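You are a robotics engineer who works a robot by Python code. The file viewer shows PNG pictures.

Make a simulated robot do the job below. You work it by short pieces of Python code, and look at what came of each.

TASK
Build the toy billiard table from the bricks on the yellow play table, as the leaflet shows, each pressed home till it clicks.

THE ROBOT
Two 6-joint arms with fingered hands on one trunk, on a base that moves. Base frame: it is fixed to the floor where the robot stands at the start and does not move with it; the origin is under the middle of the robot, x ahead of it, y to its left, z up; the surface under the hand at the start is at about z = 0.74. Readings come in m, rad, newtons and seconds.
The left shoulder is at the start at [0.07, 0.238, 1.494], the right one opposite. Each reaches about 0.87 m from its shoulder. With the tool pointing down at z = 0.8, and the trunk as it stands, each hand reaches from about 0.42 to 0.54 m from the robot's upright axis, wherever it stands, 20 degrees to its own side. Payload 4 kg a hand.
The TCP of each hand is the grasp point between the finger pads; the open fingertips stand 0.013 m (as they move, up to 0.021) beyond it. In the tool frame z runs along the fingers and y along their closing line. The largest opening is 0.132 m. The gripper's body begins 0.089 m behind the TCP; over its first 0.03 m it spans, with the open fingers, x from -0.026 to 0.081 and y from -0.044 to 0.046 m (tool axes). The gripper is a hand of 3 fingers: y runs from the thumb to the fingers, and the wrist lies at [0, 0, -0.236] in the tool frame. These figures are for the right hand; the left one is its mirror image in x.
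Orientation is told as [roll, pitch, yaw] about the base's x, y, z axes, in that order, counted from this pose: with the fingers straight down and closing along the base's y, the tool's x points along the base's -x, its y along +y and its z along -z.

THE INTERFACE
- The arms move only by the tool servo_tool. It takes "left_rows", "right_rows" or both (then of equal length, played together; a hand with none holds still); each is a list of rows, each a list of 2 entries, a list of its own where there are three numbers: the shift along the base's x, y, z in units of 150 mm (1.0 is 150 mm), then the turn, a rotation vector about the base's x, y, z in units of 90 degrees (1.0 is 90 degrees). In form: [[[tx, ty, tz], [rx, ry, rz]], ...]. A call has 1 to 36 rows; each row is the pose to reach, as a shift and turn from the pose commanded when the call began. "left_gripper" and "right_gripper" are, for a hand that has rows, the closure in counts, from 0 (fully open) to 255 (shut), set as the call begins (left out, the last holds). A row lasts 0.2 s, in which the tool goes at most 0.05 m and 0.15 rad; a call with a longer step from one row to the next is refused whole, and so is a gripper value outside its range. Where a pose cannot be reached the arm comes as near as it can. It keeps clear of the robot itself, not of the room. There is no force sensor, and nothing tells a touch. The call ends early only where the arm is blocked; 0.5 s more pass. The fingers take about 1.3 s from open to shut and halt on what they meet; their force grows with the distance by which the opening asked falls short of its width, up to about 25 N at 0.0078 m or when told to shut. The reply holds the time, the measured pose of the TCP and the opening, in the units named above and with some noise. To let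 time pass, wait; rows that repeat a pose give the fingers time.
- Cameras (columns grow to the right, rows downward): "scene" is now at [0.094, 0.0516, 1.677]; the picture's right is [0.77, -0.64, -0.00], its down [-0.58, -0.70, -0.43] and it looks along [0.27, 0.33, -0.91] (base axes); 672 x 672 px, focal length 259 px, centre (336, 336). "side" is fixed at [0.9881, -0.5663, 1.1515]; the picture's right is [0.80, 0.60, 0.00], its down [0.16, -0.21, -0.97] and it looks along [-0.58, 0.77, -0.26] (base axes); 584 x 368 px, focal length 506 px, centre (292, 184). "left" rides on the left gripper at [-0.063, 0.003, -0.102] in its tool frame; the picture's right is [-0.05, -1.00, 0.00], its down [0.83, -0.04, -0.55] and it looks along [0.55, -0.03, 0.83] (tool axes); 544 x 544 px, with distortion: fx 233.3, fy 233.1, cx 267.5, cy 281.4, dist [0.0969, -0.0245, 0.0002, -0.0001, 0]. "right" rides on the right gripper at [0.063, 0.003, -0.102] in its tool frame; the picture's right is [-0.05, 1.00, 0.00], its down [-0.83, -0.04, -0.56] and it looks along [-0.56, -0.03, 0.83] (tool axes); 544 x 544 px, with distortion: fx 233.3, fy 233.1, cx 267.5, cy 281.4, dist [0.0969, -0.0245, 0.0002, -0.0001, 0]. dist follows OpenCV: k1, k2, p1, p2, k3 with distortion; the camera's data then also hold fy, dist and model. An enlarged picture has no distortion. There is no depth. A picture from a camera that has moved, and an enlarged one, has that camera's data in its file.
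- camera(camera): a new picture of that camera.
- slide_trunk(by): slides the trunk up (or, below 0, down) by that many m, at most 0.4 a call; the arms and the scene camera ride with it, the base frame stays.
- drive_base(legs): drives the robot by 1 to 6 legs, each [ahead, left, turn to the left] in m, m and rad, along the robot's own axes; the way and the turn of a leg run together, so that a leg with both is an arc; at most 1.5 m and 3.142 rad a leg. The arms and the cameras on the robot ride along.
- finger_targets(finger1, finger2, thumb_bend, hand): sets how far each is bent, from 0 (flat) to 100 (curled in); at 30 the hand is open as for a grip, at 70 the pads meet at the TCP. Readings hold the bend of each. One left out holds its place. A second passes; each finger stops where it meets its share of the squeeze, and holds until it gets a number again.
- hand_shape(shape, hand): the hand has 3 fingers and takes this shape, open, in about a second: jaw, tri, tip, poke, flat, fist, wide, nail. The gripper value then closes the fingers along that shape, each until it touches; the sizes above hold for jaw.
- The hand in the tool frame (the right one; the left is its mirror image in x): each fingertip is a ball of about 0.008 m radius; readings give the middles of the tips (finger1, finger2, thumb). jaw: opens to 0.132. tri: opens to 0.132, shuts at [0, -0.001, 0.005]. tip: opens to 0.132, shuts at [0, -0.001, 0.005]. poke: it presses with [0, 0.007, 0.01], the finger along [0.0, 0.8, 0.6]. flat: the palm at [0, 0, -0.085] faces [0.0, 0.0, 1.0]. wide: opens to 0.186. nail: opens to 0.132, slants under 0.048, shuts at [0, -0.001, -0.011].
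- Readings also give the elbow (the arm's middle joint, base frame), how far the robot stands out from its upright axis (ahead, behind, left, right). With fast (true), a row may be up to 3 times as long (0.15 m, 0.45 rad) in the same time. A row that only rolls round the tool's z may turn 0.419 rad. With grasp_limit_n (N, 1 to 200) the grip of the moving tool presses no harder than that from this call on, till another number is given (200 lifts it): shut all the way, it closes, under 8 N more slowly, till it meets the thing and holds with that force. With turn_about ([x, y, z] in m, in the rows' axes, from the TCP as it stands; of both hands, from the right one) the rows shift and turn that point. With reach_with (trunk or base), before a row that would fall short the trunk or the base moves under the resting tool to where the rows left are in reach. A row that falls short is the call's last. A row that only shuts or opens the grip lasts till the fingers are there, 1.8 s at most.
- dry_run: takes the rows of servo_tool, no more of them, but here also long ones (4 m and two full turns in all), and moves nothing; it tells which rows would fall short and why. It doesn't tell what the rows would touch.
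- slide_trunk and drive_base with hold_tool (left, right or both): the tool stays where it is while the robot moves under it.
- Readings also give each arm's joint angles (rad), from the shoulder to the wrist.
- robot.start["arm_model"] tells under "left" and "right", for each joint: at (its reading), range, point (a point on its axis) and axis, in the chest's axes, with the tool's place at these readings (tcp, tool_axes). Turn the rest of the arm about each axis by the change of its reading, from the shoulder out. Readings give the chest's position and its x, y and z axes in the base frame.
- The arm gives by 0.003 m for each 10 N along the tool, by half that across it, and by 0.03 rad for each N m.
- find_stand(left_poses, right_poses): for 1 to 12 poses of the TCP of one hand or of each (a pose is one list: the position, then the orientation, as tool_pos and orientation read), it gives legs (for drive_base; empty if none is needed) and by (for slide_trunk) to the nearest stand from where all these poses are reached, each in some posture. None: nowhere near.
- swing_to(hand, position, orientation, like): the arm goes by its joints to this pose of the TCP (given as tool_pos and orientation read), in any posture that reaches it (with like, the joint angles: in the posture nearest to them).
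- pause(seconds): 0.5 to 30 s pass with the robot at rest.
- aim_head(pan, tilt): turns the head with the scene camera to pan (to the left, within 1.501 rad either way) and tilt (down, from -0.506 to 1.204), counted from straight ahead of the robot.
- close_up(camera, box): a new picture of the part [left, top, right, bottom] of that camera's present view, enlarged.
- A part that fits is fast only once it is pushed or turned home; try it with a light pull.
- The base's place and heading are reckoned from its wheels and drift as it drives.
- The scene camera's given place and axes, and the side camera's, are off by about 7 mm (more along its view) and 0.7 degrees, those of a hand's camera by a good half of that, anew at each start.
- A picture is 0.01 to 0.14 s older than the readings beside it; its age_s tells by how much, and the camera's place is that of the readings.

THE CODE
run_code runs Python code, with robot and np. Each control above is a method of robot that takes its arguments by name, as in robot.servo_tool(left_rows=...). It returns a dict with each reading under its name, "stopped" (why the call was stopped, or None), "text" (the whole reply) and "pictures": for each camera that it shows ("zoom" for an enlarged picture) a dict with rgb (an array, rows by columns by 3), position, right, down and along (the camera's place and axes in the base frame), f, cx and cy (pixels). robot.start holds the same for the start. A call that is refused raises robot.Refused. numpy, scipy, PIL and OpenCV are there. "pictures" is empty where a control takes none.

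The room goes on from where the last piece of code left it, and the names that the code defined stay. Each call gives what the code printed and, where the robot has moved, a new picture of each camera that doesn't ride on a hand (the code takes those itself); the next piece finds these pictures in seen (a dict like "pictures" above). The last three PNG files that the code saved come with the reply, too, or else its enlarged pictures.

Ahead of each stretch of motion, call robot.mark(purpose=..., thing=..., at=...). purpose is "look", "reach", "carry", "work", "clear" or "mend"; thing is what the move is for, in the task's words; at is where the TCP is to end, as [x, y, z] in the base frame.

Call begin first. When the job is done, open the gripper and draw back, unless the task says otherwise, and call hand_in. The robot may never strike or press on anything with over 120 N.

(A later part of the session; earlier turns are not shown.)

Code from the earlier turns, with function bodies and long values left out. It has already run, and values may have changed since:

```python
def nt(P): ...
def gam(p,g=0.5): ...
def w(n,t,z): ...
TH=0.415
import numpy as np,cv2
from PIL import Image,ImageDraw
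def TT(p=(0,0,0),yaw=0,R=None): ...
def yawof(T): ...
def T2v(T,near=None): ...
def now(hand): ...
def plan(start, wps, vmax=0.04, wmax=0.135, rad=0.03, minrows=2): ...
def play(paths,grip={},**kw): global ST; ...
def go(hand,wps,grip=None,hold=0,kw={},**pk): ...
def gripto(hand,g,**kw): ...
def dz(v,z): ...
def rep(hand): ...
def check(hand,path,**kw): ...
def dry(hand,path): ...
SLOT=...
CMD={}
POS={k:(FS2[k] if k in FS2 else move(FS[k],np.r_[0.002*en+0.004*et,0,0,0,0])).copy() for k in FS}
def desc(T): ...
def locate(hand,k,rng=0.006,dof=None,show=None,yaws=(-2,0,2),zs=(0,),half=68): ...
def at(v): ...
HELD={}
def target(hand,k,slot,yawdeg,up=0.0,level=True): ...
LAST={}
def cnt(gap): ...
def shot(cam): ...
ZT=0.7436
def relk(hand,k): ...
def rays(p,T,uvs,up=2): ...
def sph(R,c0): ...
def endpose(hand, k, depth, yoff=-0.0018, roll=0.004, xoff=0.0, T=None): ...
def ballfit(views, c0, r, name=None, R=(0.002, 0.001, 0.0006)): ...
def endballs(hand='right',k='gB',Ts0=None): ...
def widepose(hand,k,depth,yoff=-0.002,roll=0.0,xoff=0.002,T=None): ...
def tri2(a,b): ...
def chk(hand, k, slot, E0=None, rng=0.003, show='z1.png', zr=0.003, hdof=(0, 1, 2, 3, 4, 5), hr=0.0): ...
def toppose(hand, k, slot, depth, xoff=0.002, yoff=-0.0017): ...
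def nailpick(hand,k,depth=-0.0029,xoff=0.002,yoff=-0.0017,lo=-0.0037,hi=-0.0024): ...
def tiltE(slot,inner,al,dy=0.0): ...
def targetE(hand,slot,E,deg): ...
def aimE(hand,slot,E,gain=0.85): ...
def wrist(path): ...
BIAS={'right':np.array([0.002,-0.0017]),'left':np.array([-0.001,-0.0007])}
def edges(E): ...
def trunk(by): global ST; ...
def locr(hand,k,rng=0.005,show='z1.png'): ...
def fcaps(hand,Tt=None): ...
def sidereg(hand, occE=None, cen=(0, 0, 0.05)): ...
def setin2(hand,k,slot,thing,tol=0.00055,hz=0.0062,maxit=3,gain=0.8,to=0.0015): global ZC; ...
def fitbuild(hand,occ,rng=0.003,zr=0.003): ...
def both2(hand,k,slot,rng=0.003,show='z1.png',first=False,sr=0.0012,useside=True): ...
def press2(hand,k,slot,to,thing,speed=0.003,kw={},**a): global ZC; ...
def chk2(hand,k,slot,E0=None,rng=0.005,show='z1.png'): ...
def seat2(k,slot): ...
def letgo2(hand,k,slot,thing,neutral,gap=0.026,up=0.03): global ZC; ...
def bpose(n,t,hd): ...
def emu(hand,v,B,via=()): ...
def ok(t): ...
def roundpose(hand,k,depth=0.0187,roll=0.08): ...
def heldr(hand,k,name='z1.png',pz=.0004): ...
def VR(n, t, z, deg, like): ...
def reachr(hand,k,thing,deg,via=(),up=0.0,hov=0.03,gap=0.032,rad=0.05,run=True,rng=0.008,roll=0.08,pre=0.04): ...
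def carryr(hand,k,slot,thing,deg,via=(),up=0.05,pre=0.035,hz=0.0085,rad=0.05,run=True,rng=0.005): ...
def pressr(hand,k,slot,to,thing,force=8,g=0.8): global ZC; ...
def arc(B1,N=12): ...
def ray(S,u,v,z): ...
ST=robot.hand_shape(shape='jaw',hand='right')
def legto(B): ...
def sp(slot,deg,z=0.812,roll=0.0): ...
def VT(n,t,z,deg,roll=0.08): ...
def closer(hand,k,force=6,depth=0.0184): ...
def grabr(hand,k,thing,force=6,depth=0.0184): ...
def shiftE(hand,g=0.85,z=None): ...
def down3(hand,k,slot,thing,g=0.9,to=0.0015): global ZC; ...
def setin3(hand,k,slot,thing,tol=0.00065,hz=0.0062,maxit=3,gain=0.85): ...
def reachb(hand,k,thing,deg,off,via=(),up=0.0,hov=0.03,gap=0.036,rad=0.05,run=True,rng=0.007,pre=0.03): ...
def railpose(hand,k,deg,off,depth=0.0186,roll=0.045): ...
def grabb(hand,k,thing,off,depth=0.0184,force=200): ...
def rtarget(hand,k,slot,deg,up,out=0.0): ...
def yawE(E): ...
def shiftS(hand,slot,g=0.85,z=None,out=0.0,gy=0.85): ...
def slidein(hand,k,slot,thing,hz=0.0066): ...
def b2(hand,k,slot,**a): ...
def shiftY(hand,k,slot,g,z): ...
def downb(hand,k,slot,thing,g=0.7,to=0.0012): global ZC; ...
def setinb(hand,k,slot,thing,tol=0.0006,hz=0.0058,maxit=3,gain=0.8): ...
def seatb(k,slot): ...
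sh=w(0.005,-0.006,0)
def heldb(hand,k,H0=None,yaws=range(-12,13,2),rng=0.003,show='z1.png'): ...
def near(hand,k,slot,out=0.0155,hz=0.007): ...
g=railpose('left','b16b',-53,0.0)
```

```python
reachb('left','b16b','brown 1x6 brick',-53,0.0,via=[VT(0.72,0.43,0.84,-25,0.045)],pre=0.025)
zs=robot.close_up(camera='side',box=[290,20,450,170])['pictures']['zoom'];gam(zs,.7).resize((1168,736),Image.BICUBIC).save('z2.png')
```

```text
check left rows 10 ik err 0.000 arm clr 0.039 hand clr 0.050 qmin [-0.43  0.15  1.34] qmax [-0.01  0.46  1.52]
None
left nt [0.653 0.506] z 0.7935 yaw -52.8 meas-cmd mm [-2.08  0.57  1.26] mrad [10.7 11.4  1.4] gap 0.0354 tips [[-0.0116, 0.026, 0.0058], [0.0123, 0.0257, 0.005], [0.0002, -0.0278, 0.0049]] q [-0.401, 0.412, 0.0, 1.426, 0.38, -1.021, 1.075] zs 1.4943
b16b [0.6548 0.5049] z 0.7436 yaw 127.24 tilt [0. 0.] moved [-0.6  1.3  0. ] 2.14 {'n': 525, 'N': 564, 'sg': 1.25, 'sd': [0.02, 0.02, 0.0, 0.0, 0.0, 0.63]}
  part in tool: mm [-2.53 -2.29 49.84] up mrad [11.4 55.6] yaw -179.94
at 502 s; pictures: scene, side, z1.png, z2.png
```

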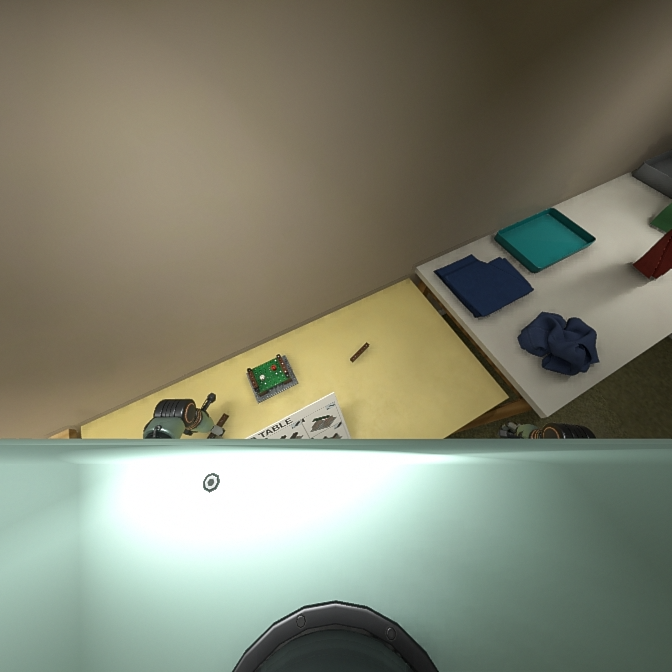

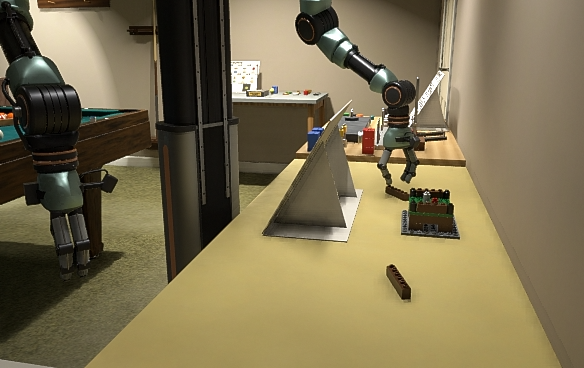

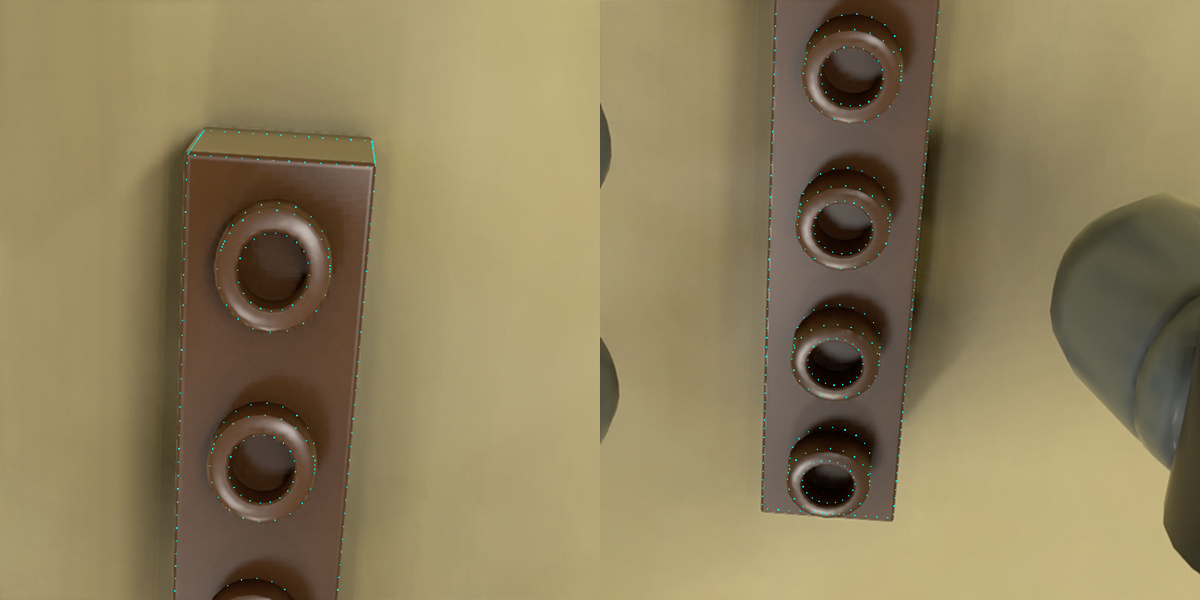

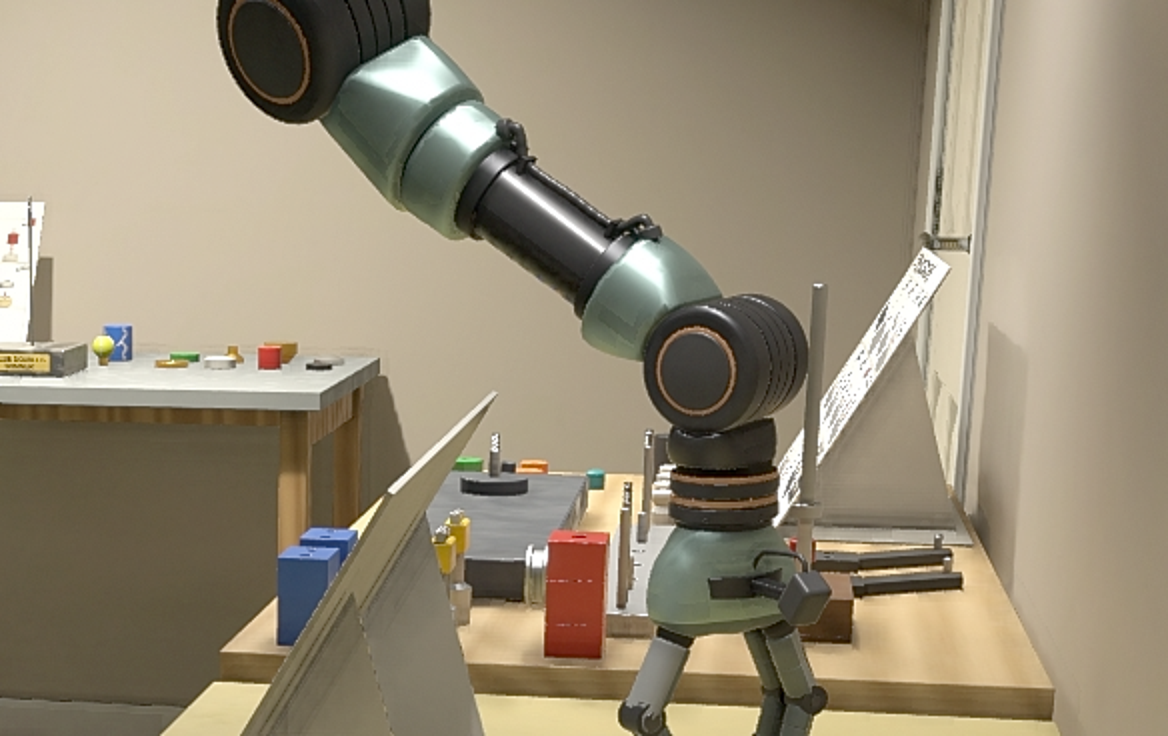

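```python
def grabb(hand,k,thing,off,depth=0.0186,force=200):
    def pose():
        m=T2v(now(hand),CMD[hand][5]);g=railpose(hand,k,np.degrees(m[5]-TH),off,depth);return CMD[hand]+g-m
    v=pose();robot.mark(purpose="reach",thing=thing,at=at(v))
    go(hand,[(dz(v,0.02),0.01),(v,0.009)],rad=0.006,hold=1)
    locate(hand,k,0.002,dof=(0,1,5),yaws=(0,));H=relk(hand,k);v=pose();c=CMD[hand];e=v-c
    if np.abs(e[:2]).max()>0.0022 or abs(e[2])>0.0009:
        v[3:5]=c[3:5];go(hand,[(c+0.9*(v-c),0.003)]);locate(hand,k,0.002,dof=(0,1,5),yaws=(0,));H=relk(hand,k)
    gripto(hand,255,grasp_limit_n=force);rep(hand)
    H[1,3]=BIAS[hand][1]-0.0005;H[2,3]-=0.0005;return heldb(hand,k,H)
grabb('left','b16b','brown 1x6 brick',0.0,depth=0.0187)
```

```text
b16b [0.6566 0.5037] z 0.7436 yaw 127.34 tilt [0. 0.] moved [ 2.2 -0.4  0. ] 1.8 {'n': 498, 'N': 548, 'sg': 1.61, 'sd': [0.03, 0.02, 0.0, 0.0, 0.0, 0.66]}
  part in tool: mm [-1.89 -1.26 16.21] up mrad [-2.  44.5] yaw -179.96
b16b [0.6552 0.5041] z 0.7436 yaw 127.37 tilt [0. 0.] moved [-1.4 -0.1  0. ] 2.39 {'n': 535, 'N': 551, 'sg': 1.2, 'sd': [0.02, 0.02, 0.0, 0.0, 0.0, 0.48]}
  part in tool: mm [-0.18 -2.15 20.2 ] up mrad [-3.1 45. ] yaw -179.95
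left nt [0.656 0.505] z 0.7638 yaw -52.7 meas-cmd mm [-1.47  0.25  0.43] mrad [10.7  8.6  1.9] gap 0.01 tips [[-0.0119, 0.0142, 0.0052], [0.012, 0.0137, 0.0051], [-0.0003, -0.0119, 0.0037]] q [-0.335, 0.379, 0.0, 1.272, 0.396, -0.937, 1.002] zs 1.4943
in hand b16b [-0.3   0.21 19.52] up [-2.9 65.5] yaw 178.78 2.01 {'n': 480, 'N': 503, 'sg': 0.98, 'sd': [0.06, 0.06, 0.08, 2.93, 2.05, 0.47]} | world [0.6571 0.5056] z 0.7443 yaw 126.09 tilt [16.4 12.3]
at 506 s; pictures: scene, side, z1.png
```

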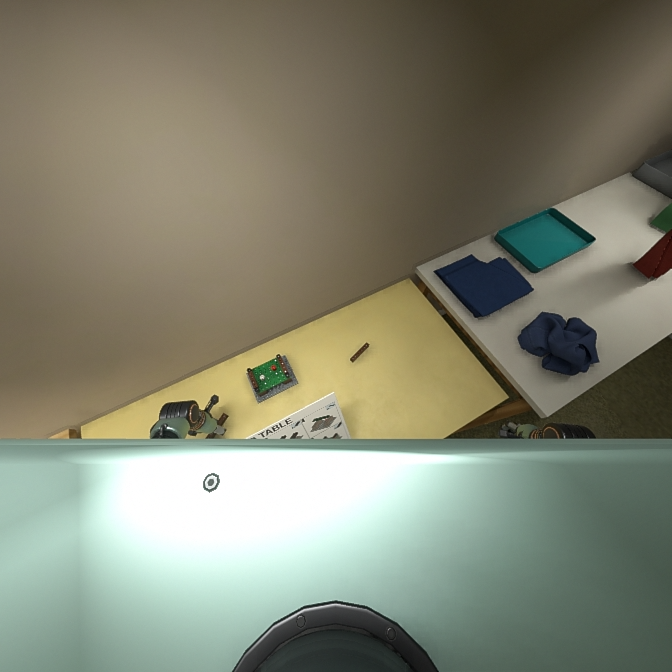

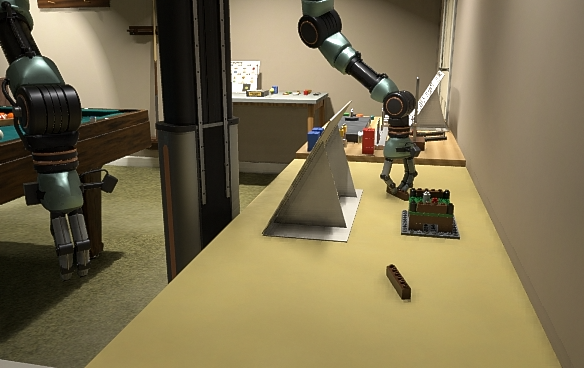

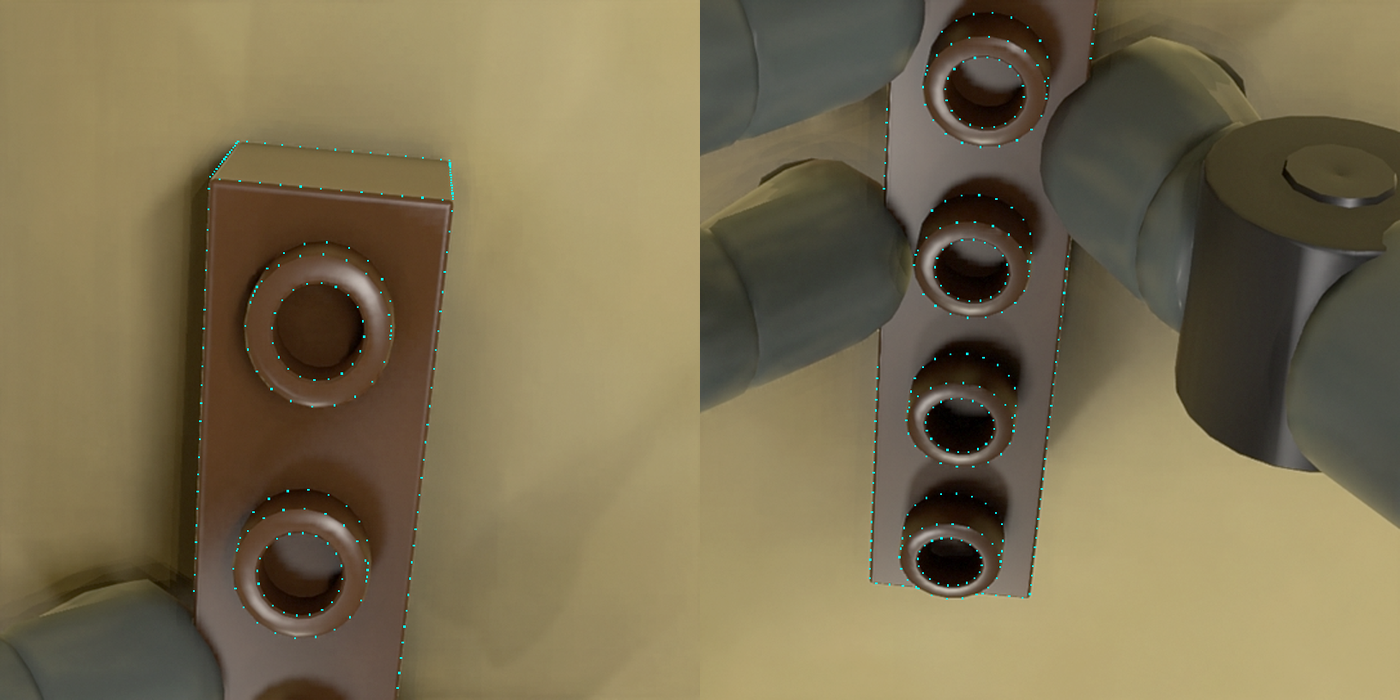

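```python
c=CMD['left'].copy();robot.mark(purpose="mend",thing="brown 1x6 brick",at=at(dz(c,-0.0017)))
play({'left':np.array([c,c,dz(c,-0.0008),dz(c,-0.0017)])},{'left':cnt(0.021)});rep('left')
H=HELD['left'].copy();H[2,3]-=0.001;heldb('left','b16b',H,yaws=range(-4,5,2),show=None)
```

```text
left nt [0.656 0.506] z 0.7629 yaw -52.6 meas-cmd mm [-1.36  0.61  1.21] mrad [10.8  8.3  2.7] gap 0.0231 tips [[-0.0121, 0.0189, 0.0046], [0.012, 0.0198, 0.0058], [0.0, -0.0213, 0.0042]] q [-0.33, 0.375, 0.0, 1.262, 0.394, -0.932, 0.998] zs 1.4943
in hand b16b [-0.17  0.76 18.39] up [-1.2 44.8] yaw 178.82 2.51 {'n': 535, 'N': 550, 'sg': 0.97, 'sd': [0.05, 0.06, 0.08, 2.8, 1.96, 0.46]} | world [0.6577 0.5063] z 0.7445 yaw 126.17 tilt [-1.4  1.3]
at 508 s; pictures: scene, side, 2946_zoom.png, 2947_zoom.png
```

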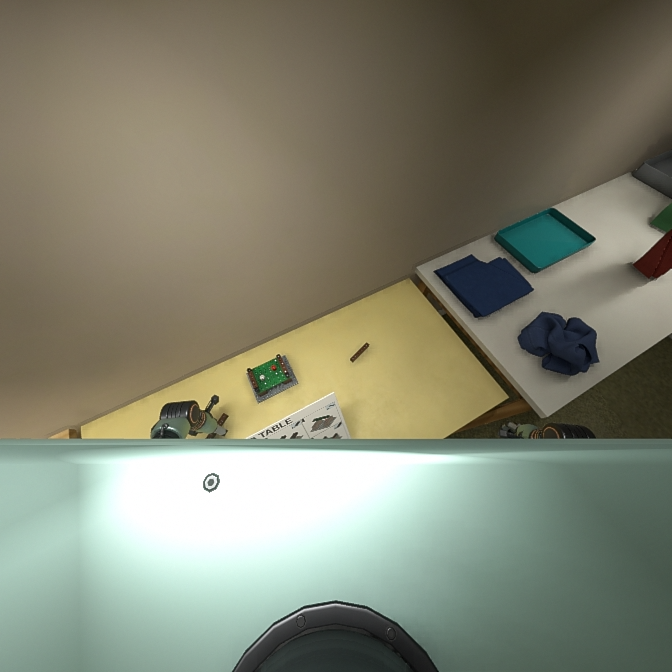

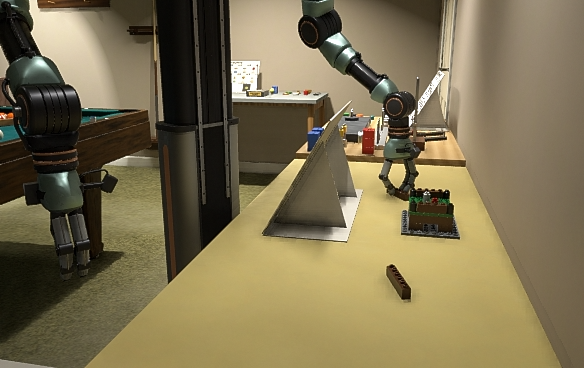

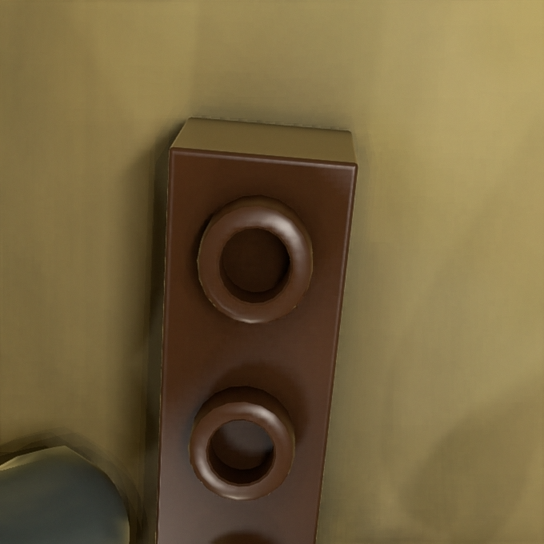

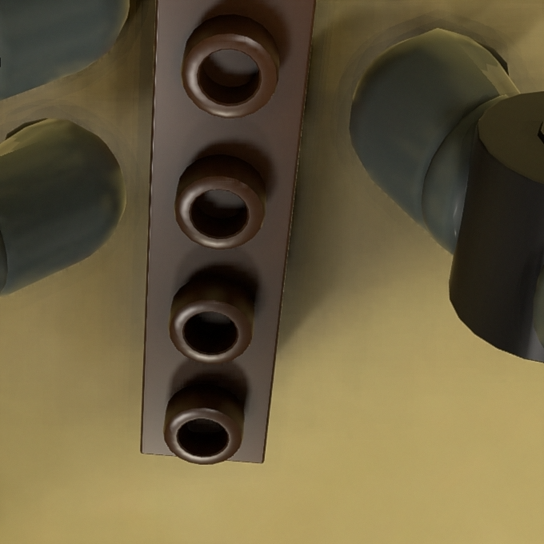

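```python
gripto('left',255,grasp_limit_n=200);rep('left');heldb('left','b16b')
POS['plate']=TT([*POS['plate'][:2,3],ZT],yawof(POS['plate']))
c=CMD['left'].copy();v=rtarget('left','b16b','railF',-88,0.008,0.022);v[3:5]-=[0.009,0.009];print(nt(v[:3]),v,np.degrees(v[5]-TH))
p=plan(c,[(dz(c,0.012),0.008),(dz(c,0.06),0.022),VR(0.775,0.44,0.852,-75,v),(np.r_[v[:2]+w(0,0.02,0)[:2],v[2]+0.031,v[3:]],0.04),(dz(v,0.02),0.015),(v,0.01)],rad=0.03);check('left',wrist(p)+sh);dry('left',p)
print(np.round([np.r_[nt(x[:3]),x[2:5],np.degrees(x[5]-TH)] for x in p],3))
```

```text
left nt [0.656 0.506] z 0.7629 yaw -52.6 meas-cmd mm [-1.48  0.61  1.22] mrad [10.8  8.5  2.8] gap 0.0111 tips [[-0.0116, 0.0129, 0.005], [0.0116, 0.0139, 0.0053], [0.0002, -0.0146, 0.0044]] q [-0.33, 0.375, 0.0, 1.262, 0.394, -0.932, 0.998] zs 1.4943
in hand b16b [ 0.12 -0.63 17.59] up [-5.7 58.3] yaw 177.28 2.36 {'n': 500, 'N': 519, 'sg': 0.98, 'sd': [0.06, 0.06, 0.08, 2.81, 2.13, 0.46]} | world [0.6562 0.5057] z 0.7453 yaw 124.65 tilt [12.1  5.8]
[0.803 0.281] [ 0.62158308  0.58116397  0.82039546  0.04929191 -0.0146803  -1.07511578] -85.37734519241441
check left rows 16 ik err 0.000 arm clr 0.026 hand clr 0.058 qmin [-0.41  0.07  0.93] qmax [0.28 0.47 1.51]
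every row is in reach
left fingertips at the last pose, as now bent (base frame): [[0.639, 0.576, 0.816], [0.629, 0.597, 0.816], [0.61, 0.573, 0.815]]
[[  0.657   0.504   0.765   0.034  -0.011 -52.805]
 [  0.657   0.504   0.771   0.034  -0.011 -52.805]
 [  0.657   0.504   0.788   0.034  -0.011 -52.805]
 [  0.658   0.504   0.809   0.034  -0.011 -53.004]
 [  0.679   0.493   0.827   0.037  -0.012 -56.816]
 [  0.711   0.475   0.835   0.041  -0.013 -62.867]
 [  0.743   0.458   0.844   0.045  -0.014 -68.919]
 [  0.771   0.435   0.851   0.049  -0.015 -74.565]
 [  0.783   0.4     0.852   0.049  -0.015 -78.026]
 [  0.791   0.363   0.852   0.049  -0.015 -80.781]
 [  0.798   0.326   0.852   0.049  -0.015 -83.536]
 [  0.803   0.297   0.849   0.049  -0.015 -85.33 ]
 [  0.803   0.285   0.841   0.049  -0.015 -85.377]
 [  0.803   0.281   0.832   0.049  -0.015 -85.377]
 [  0.803   0.281   0.824   0.049  -0.015 -85.377]
 [  0.803   0.281   0.82    0.049  -0.015 -85.377]]
at 509 s; pictures: scene, side, z1.png
```

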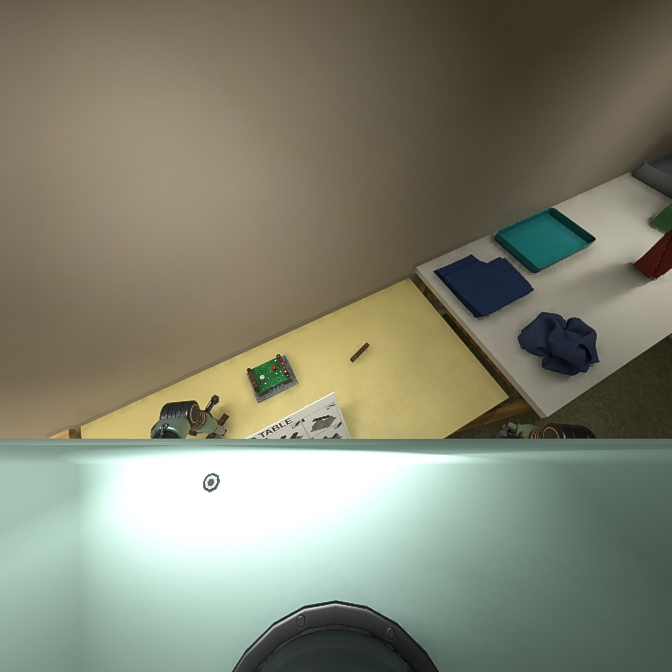

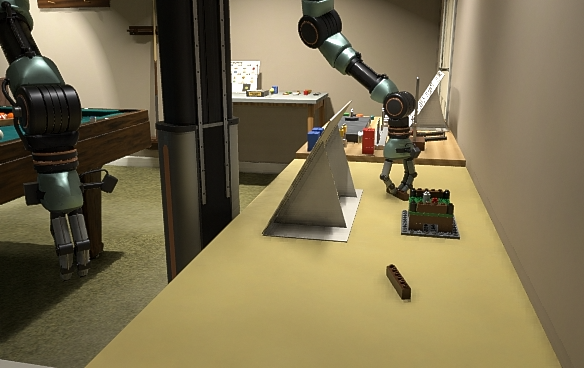

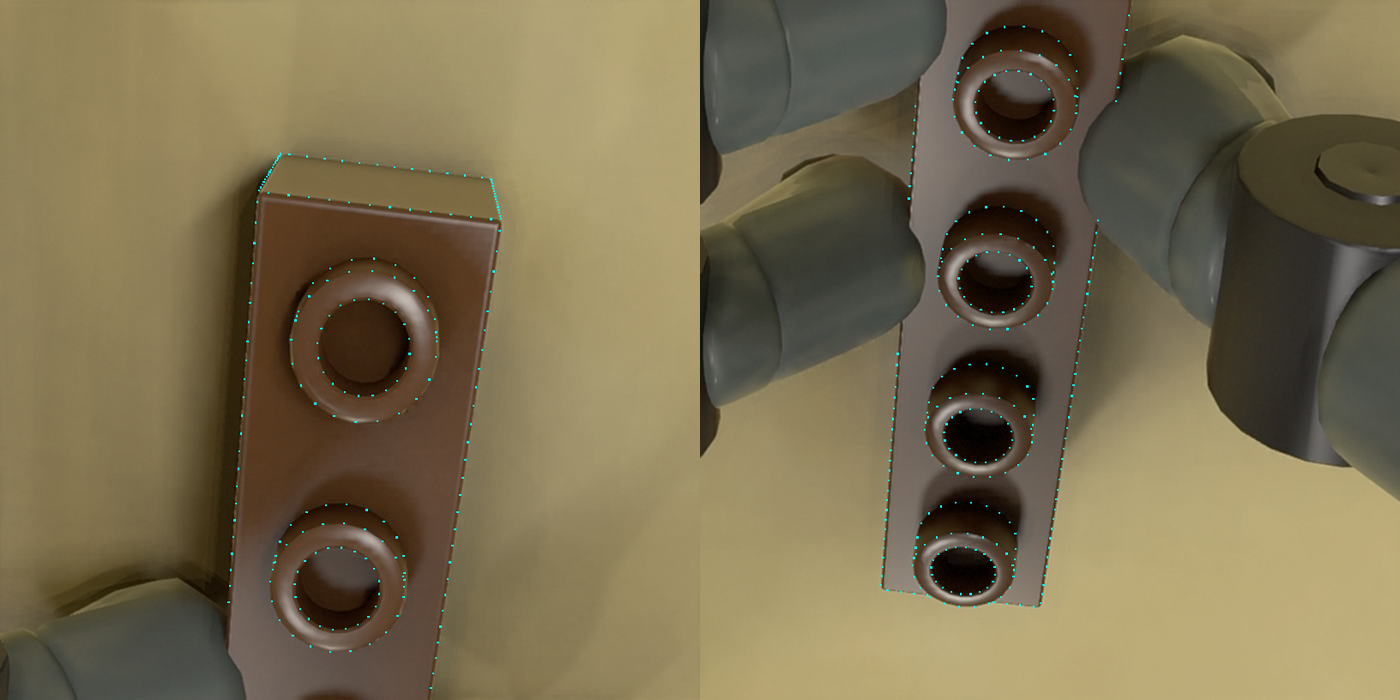

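```python
S=shot('side');wl=[nt(ray(S,u,v_,0.7436)) for u,v_ in[(560,366),(513,266),(470,172)]];print(wl)
if min(x[0] for x in wl)>0.875:
    robot.mark(purpose="carry",thing="brown 1x6 brick",at=at(target('left','b16b','railF',-88,0)))
    play({'left':np.vstack([p,p[-1:]])});print(ST['stopped']);rep('left')
    heldb('left','b16b',yaws=range(-6,7,2),rng=0.0015,show=None)
    E=b2('left','b16b','railF',rng=0.005,sr=0.002)
```

```text
[array([ 0.89 , -0.267]), array([0.889, 0.059]), array([0.888, 0.844])]
None
left nt [0.803 0.282] z 0.8196 yaw -85.4 meas-cmd mm [-0.02  0.1  -0.79] mrad [ 7.6 10.1 -0.8] gap 0.0109 tips [[-0.0116, 0.0129, 0.005], [0.0116, 0.0139, 0.0053], [-0.0006, -0.0125, 0.0044]] q [0.239, 0.058, 0.0, 0.986, 0.035, -1.175, 0.515] zs 1.4929
in hand b16b [ 0.22 -0.37 17.62] up [-8.2 66.1] yaw 177.58 2.97 {'n': 497, 'N': 512, 'sg': 0.69, 'sd': [0.05, 0.04, 0.06, 1.39, 2.36, 0.36]} | world [0.8037 0.2818] z 0.8020 yaw 92.18 tilt [ 9.5 -2.8]
plate [0.741  0.2794] z 0.7436 yaw 91.81 tilt [ 2.5 -0.8] moved [-0.46 -0.2   0.  ] 3041 3167 0.83
  side reg [0.736  0.2619] z 0.7433 yaw 90.59 tilt [ 1.2 -2.8] 3672 4055 0.61
  ==> two views: xyz mm [ -0.16 -23.1    8.06] tilt [ 3.2 13.9] held [-0.35  0.12 16.94] [-2. 46.] score 2.45 1835 2031 1.05 meas-cmd [-0.   0.1 -0.8]
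     yaw 0.43 laterr 23.40
at 513 s; pictures: scene, side, z1.png
```

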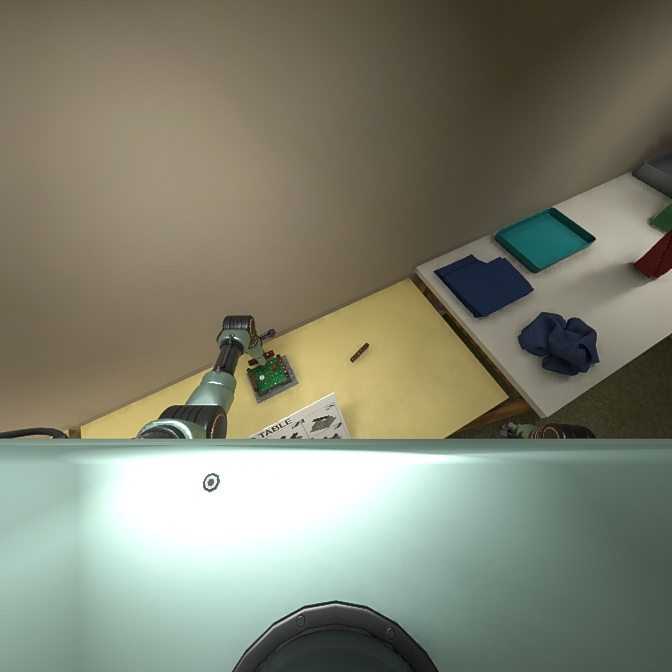

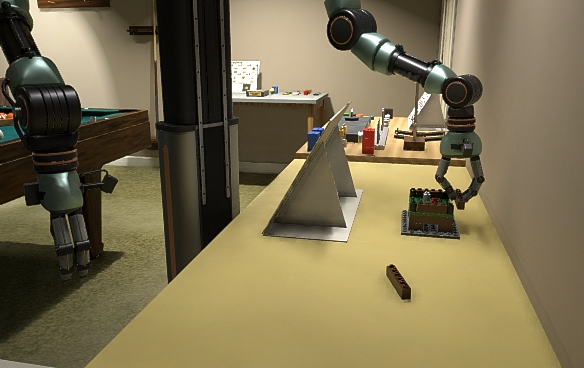

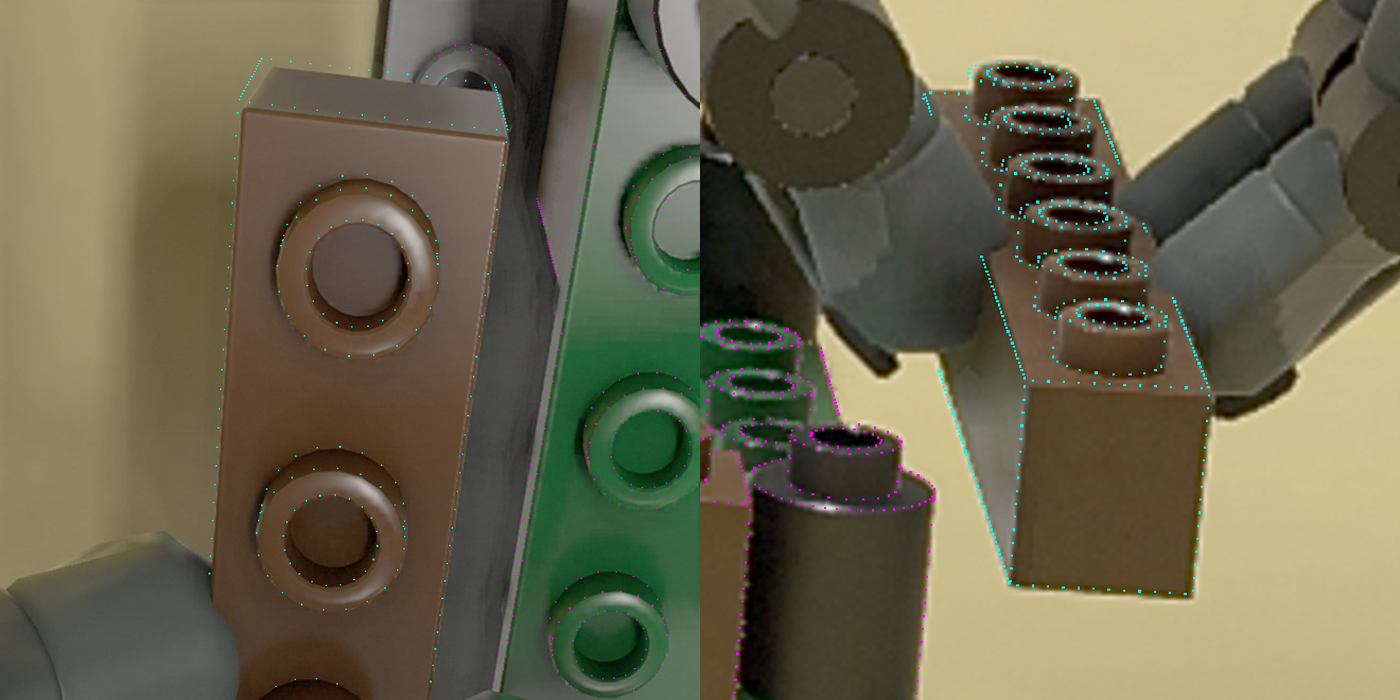

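```python
v=shiftY('left','b16b','railF',1.0,0.0066);S=LAST['Tb']@SLOT['railF'];m=v.copy();m[:3]-=S[:3,1]*0.015
go('left',[(m,0.004),(v,0.004)],hold=1,rad=0.001);heldb('left','b16b',yaws=range(-4,5,2),rng=0.0015,show=None);E=b2('left','b16b','railF',rng=0.003)
```

```text
in hand b16b [ 0.32 -0.37 17.77] up [-9.5 63.1] yaw 177.71 2.96 {'n': 497, 'N': 513, 'sg': 0.95, 'sd': [0.06, 0.06, 0.08, 1.87, 2.75, 0.48]} | world [0.7802 0.2807] z 0.8013 yaw 91.87 tilt [ 5.4 -5.2]
plate [0.7397 0.279 ] z 0.7439 yaw 92.11 tilt [ 2. -2.] moved [-0.97 -0.87  0.29] 2729 2859 0.82
  side reg [0.7358 0.2626] z 0.7432 yaw 90.86 tilt [ 1.4 -2.6] 3413 3753 0.63
  ==> two views: xyz mm [ 0.36 -0.4   6.17] tilt [-5.1 -1.5] held [ 0.39 -0.34 17.87] [-11.  61.] score 2.57 1581 1766 0.67 meas-cmd [-0.2 -0.6  0.1]
     yaw -0.29 laterr 0.74
at 515 s; pictures: scene, side, z1.png
```

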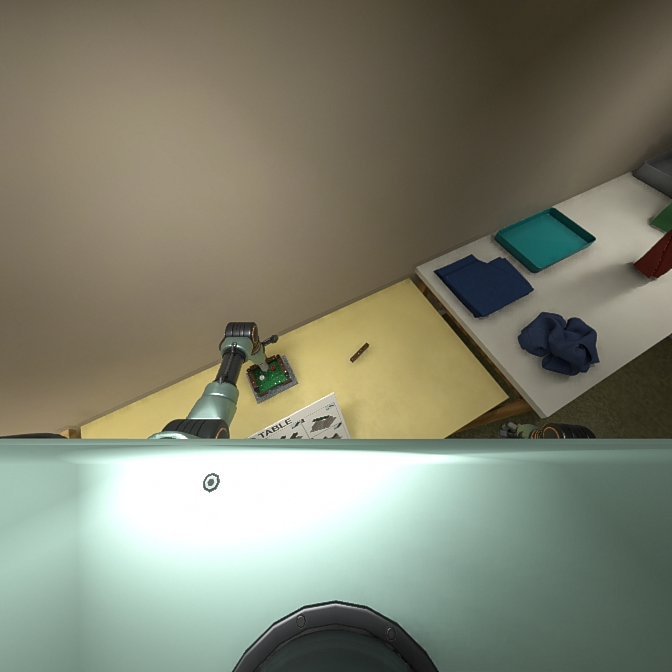

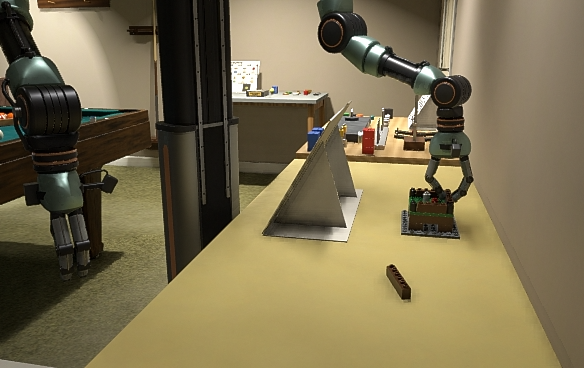

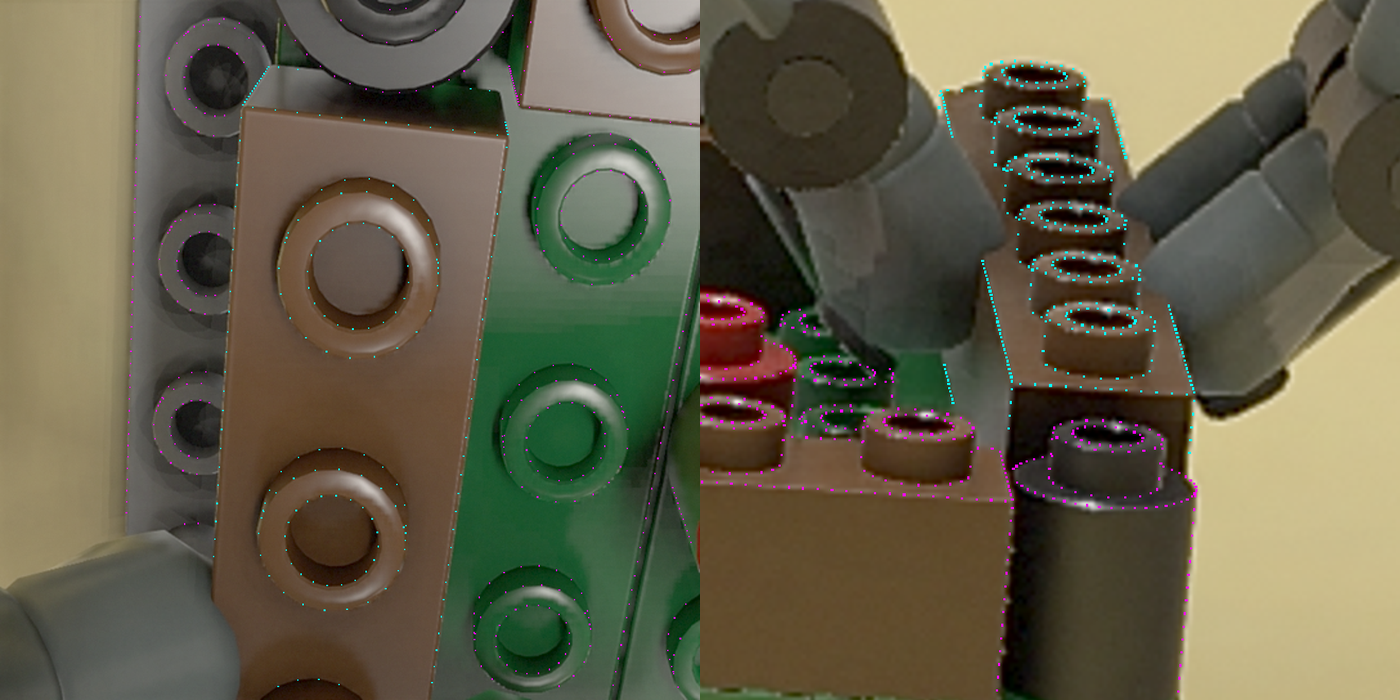

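```python
E=downb('left','b16b','railF','brown 1x6 brick',g=0.8)
```

```text
plate [0.7401 0.2796] z 0.7429 yaw 92.24 tilt [ 3.3 -1.3] moved [ 0.14  0.63 -0.95] 2804 2945 0.77
  side reg [0.736  0.2627] z 0.7432 yaw 90.97 tilt [ 1.5 -2.6] 3389 3731 0.64
  ==> two views: xyz mm [ 0.1  -0.05  3.47] tilt [-2.3 -3.8] held [ 0.4 -0.4 17.6] [-8. 66.] score 2.33 1552 1741 0.68 meas-cmd [-0.   0.2  1.1]
     yaw 0.12 laterr 0.19
at 516 s; pictures: scene, side, z1.png
```

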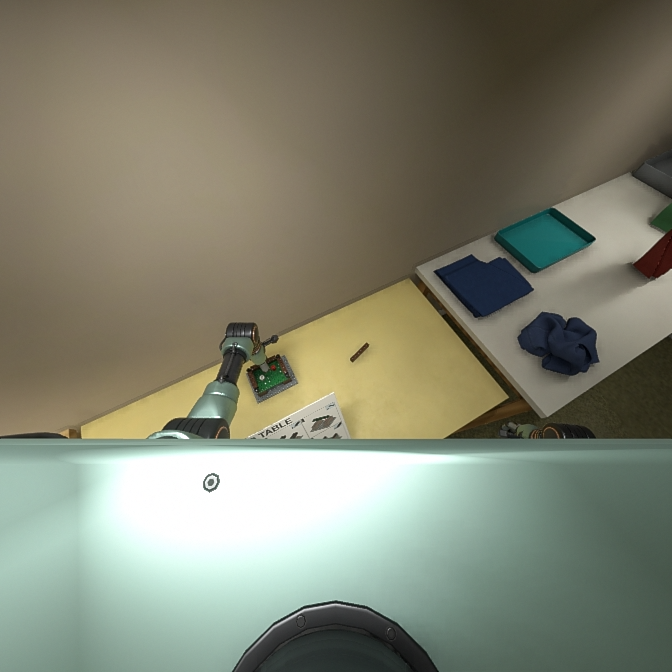

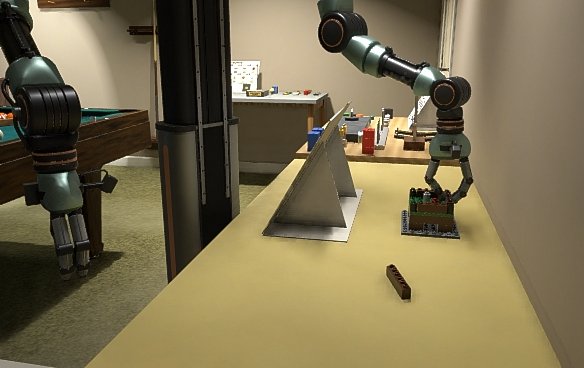

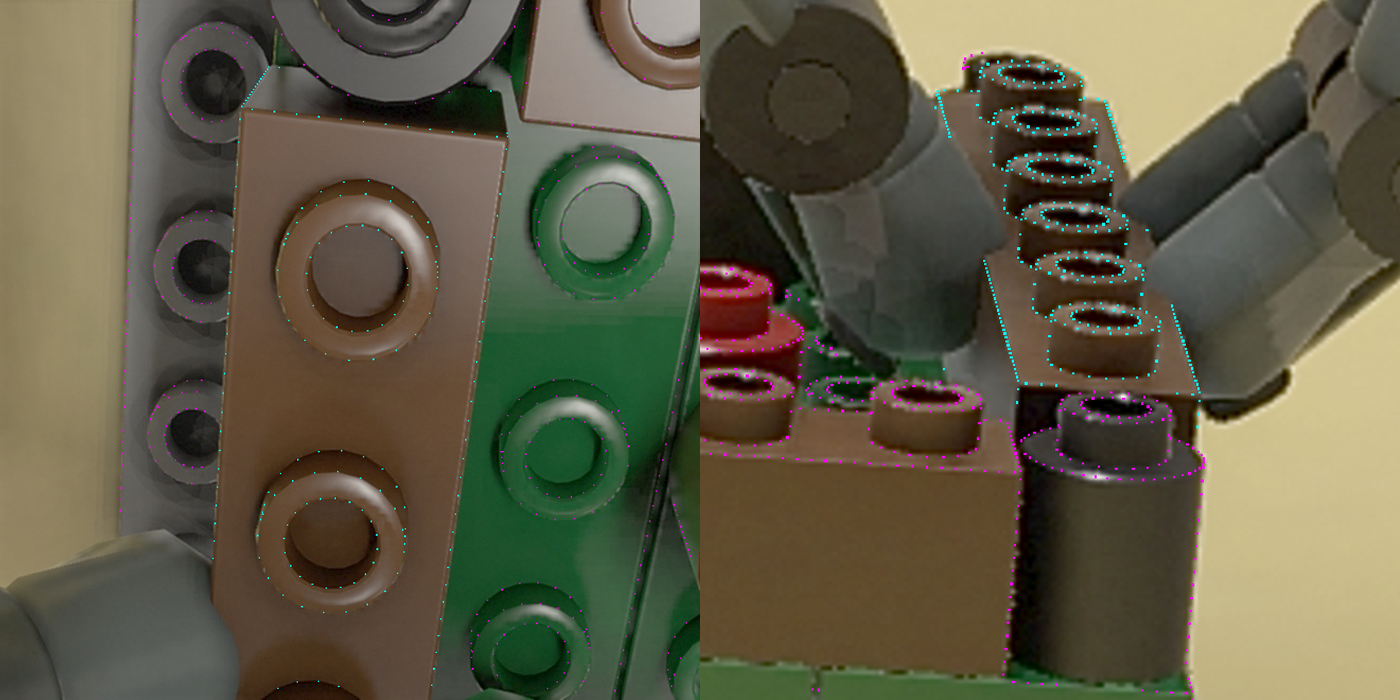

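```python
E=press2('left','b16b','railF',-0.012,'brown 1x6 brick',sr=0.002);seatb('b16b','railF');rep('left')
```

```text
plate [0.7402 0.2804] z 0.7445 yaw 92.15 tilt [ 4.  -1.9] moved [-0.27  0.78  1.55] 2759 2902 0.79
  side reg [0.7361 0.2626] z 0.7432 yaw 90.97 tilt [ 2.  -2.4] 3400 3755 0.63
  ==> two views: xyz mm [ 0.07 -0.05  0.04] tilt [0.5 0.1] held [ 0.57 -0.41 16.06] [-6. 69.] score 2.23 1520 1675 0.65 meas-cmd [-0.1  0.7 10.9]
  seat z 0.13 ends 0.20 0.06 475 1.14 |  seat z 0.04 ends 0.08 0.00 347 0.55 |
left nt [0.78  0.281] z 0.8116 yaw -85.4 meas-cmd mm [-0.13  0.71 10.87] mrad [15.6 10.2  2.6] gap 0.0119 tips [[-0.0111, 0.012, 0.0055], [0.0122, 0.014, 0.0043], [0.0001, -0.0129, 0.0033]] q [0.19, 0.038, 0.0, 1.016, 0.012, -1.15, 0.529] zs 1.4934
at 517 s; pictures: scene, side, z1.png
```

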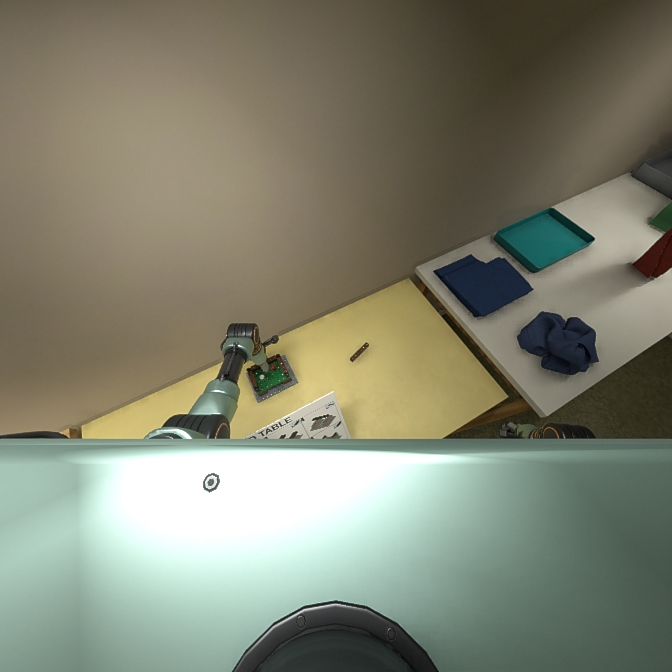

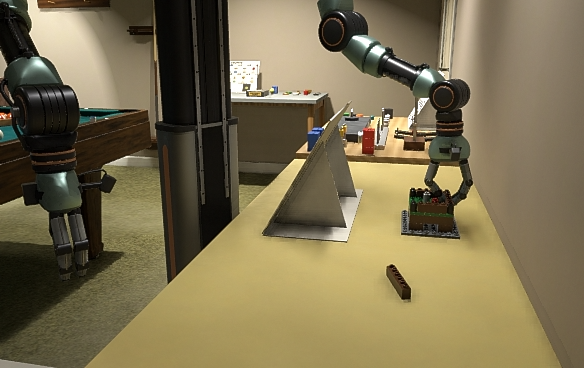

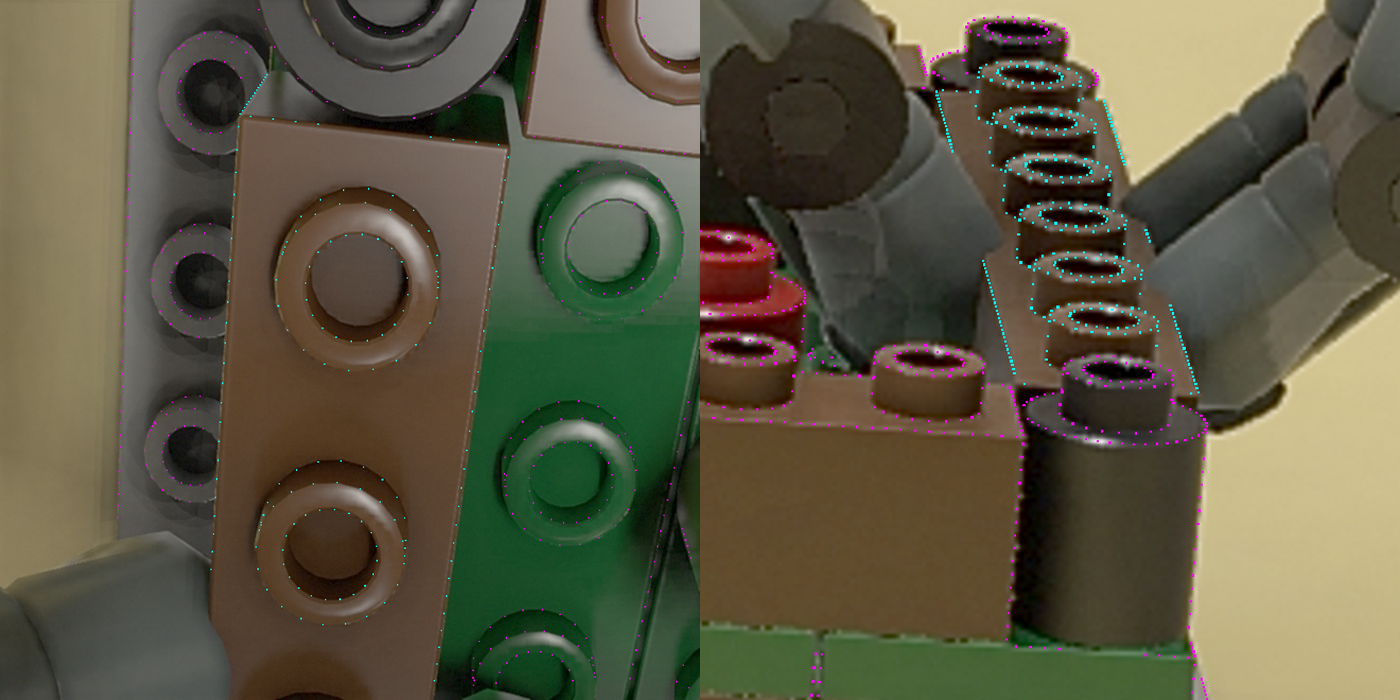

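```python
E=press2('left','b16b','railF',0.001,'brown 1x6 brick',speed=0.005,sr=0.002);seatb('b16b','railF');rep('left')
```

```text
plate [0.7409 0.2786] z 0.7438 yaw 91.90 tilt [-3.7 -1.7] moved [ 1.39 -1.38 -0.65] 2801 2956 0.79
  side reg [0.736  0.2622] z 0.7434 yaw 90.80 tilt [-1.9 -2.5] 3415 3742 0.63
  ==> two views: xyz mm [ 0.05 -0.06  0.08] tilt [0.8 1.2] held [ 0.32 -0.09 17.61] [-4. 52.] score 2.02 1473 1631 0.66 meas-cmd [ 0.6 -0.9 -0.9]
  seat z 0.15 ends 0.22 0.08 476 1.12 |  seat z 0.09 ends 0.12 0.05 331 0.57 |
left nt [0.78 0.28] z 0.8129 yaw -85.5 meas-cmd mm [ 0.62 -0.9  -0.9 ] mrad [ 7.4 11.   2.1] gap 0.0115 tips [[-0.0121, 0.0131, 0.0044], [0.0121, 0.0143, 0.0052], [0.0001, -0.013, 0.004]] q [0.173, 0.038, 0.0, 1.056, 0.012, -1.176, 0.529] zs 1.492
at 519 s; pictures: scene, side, z1.png
```

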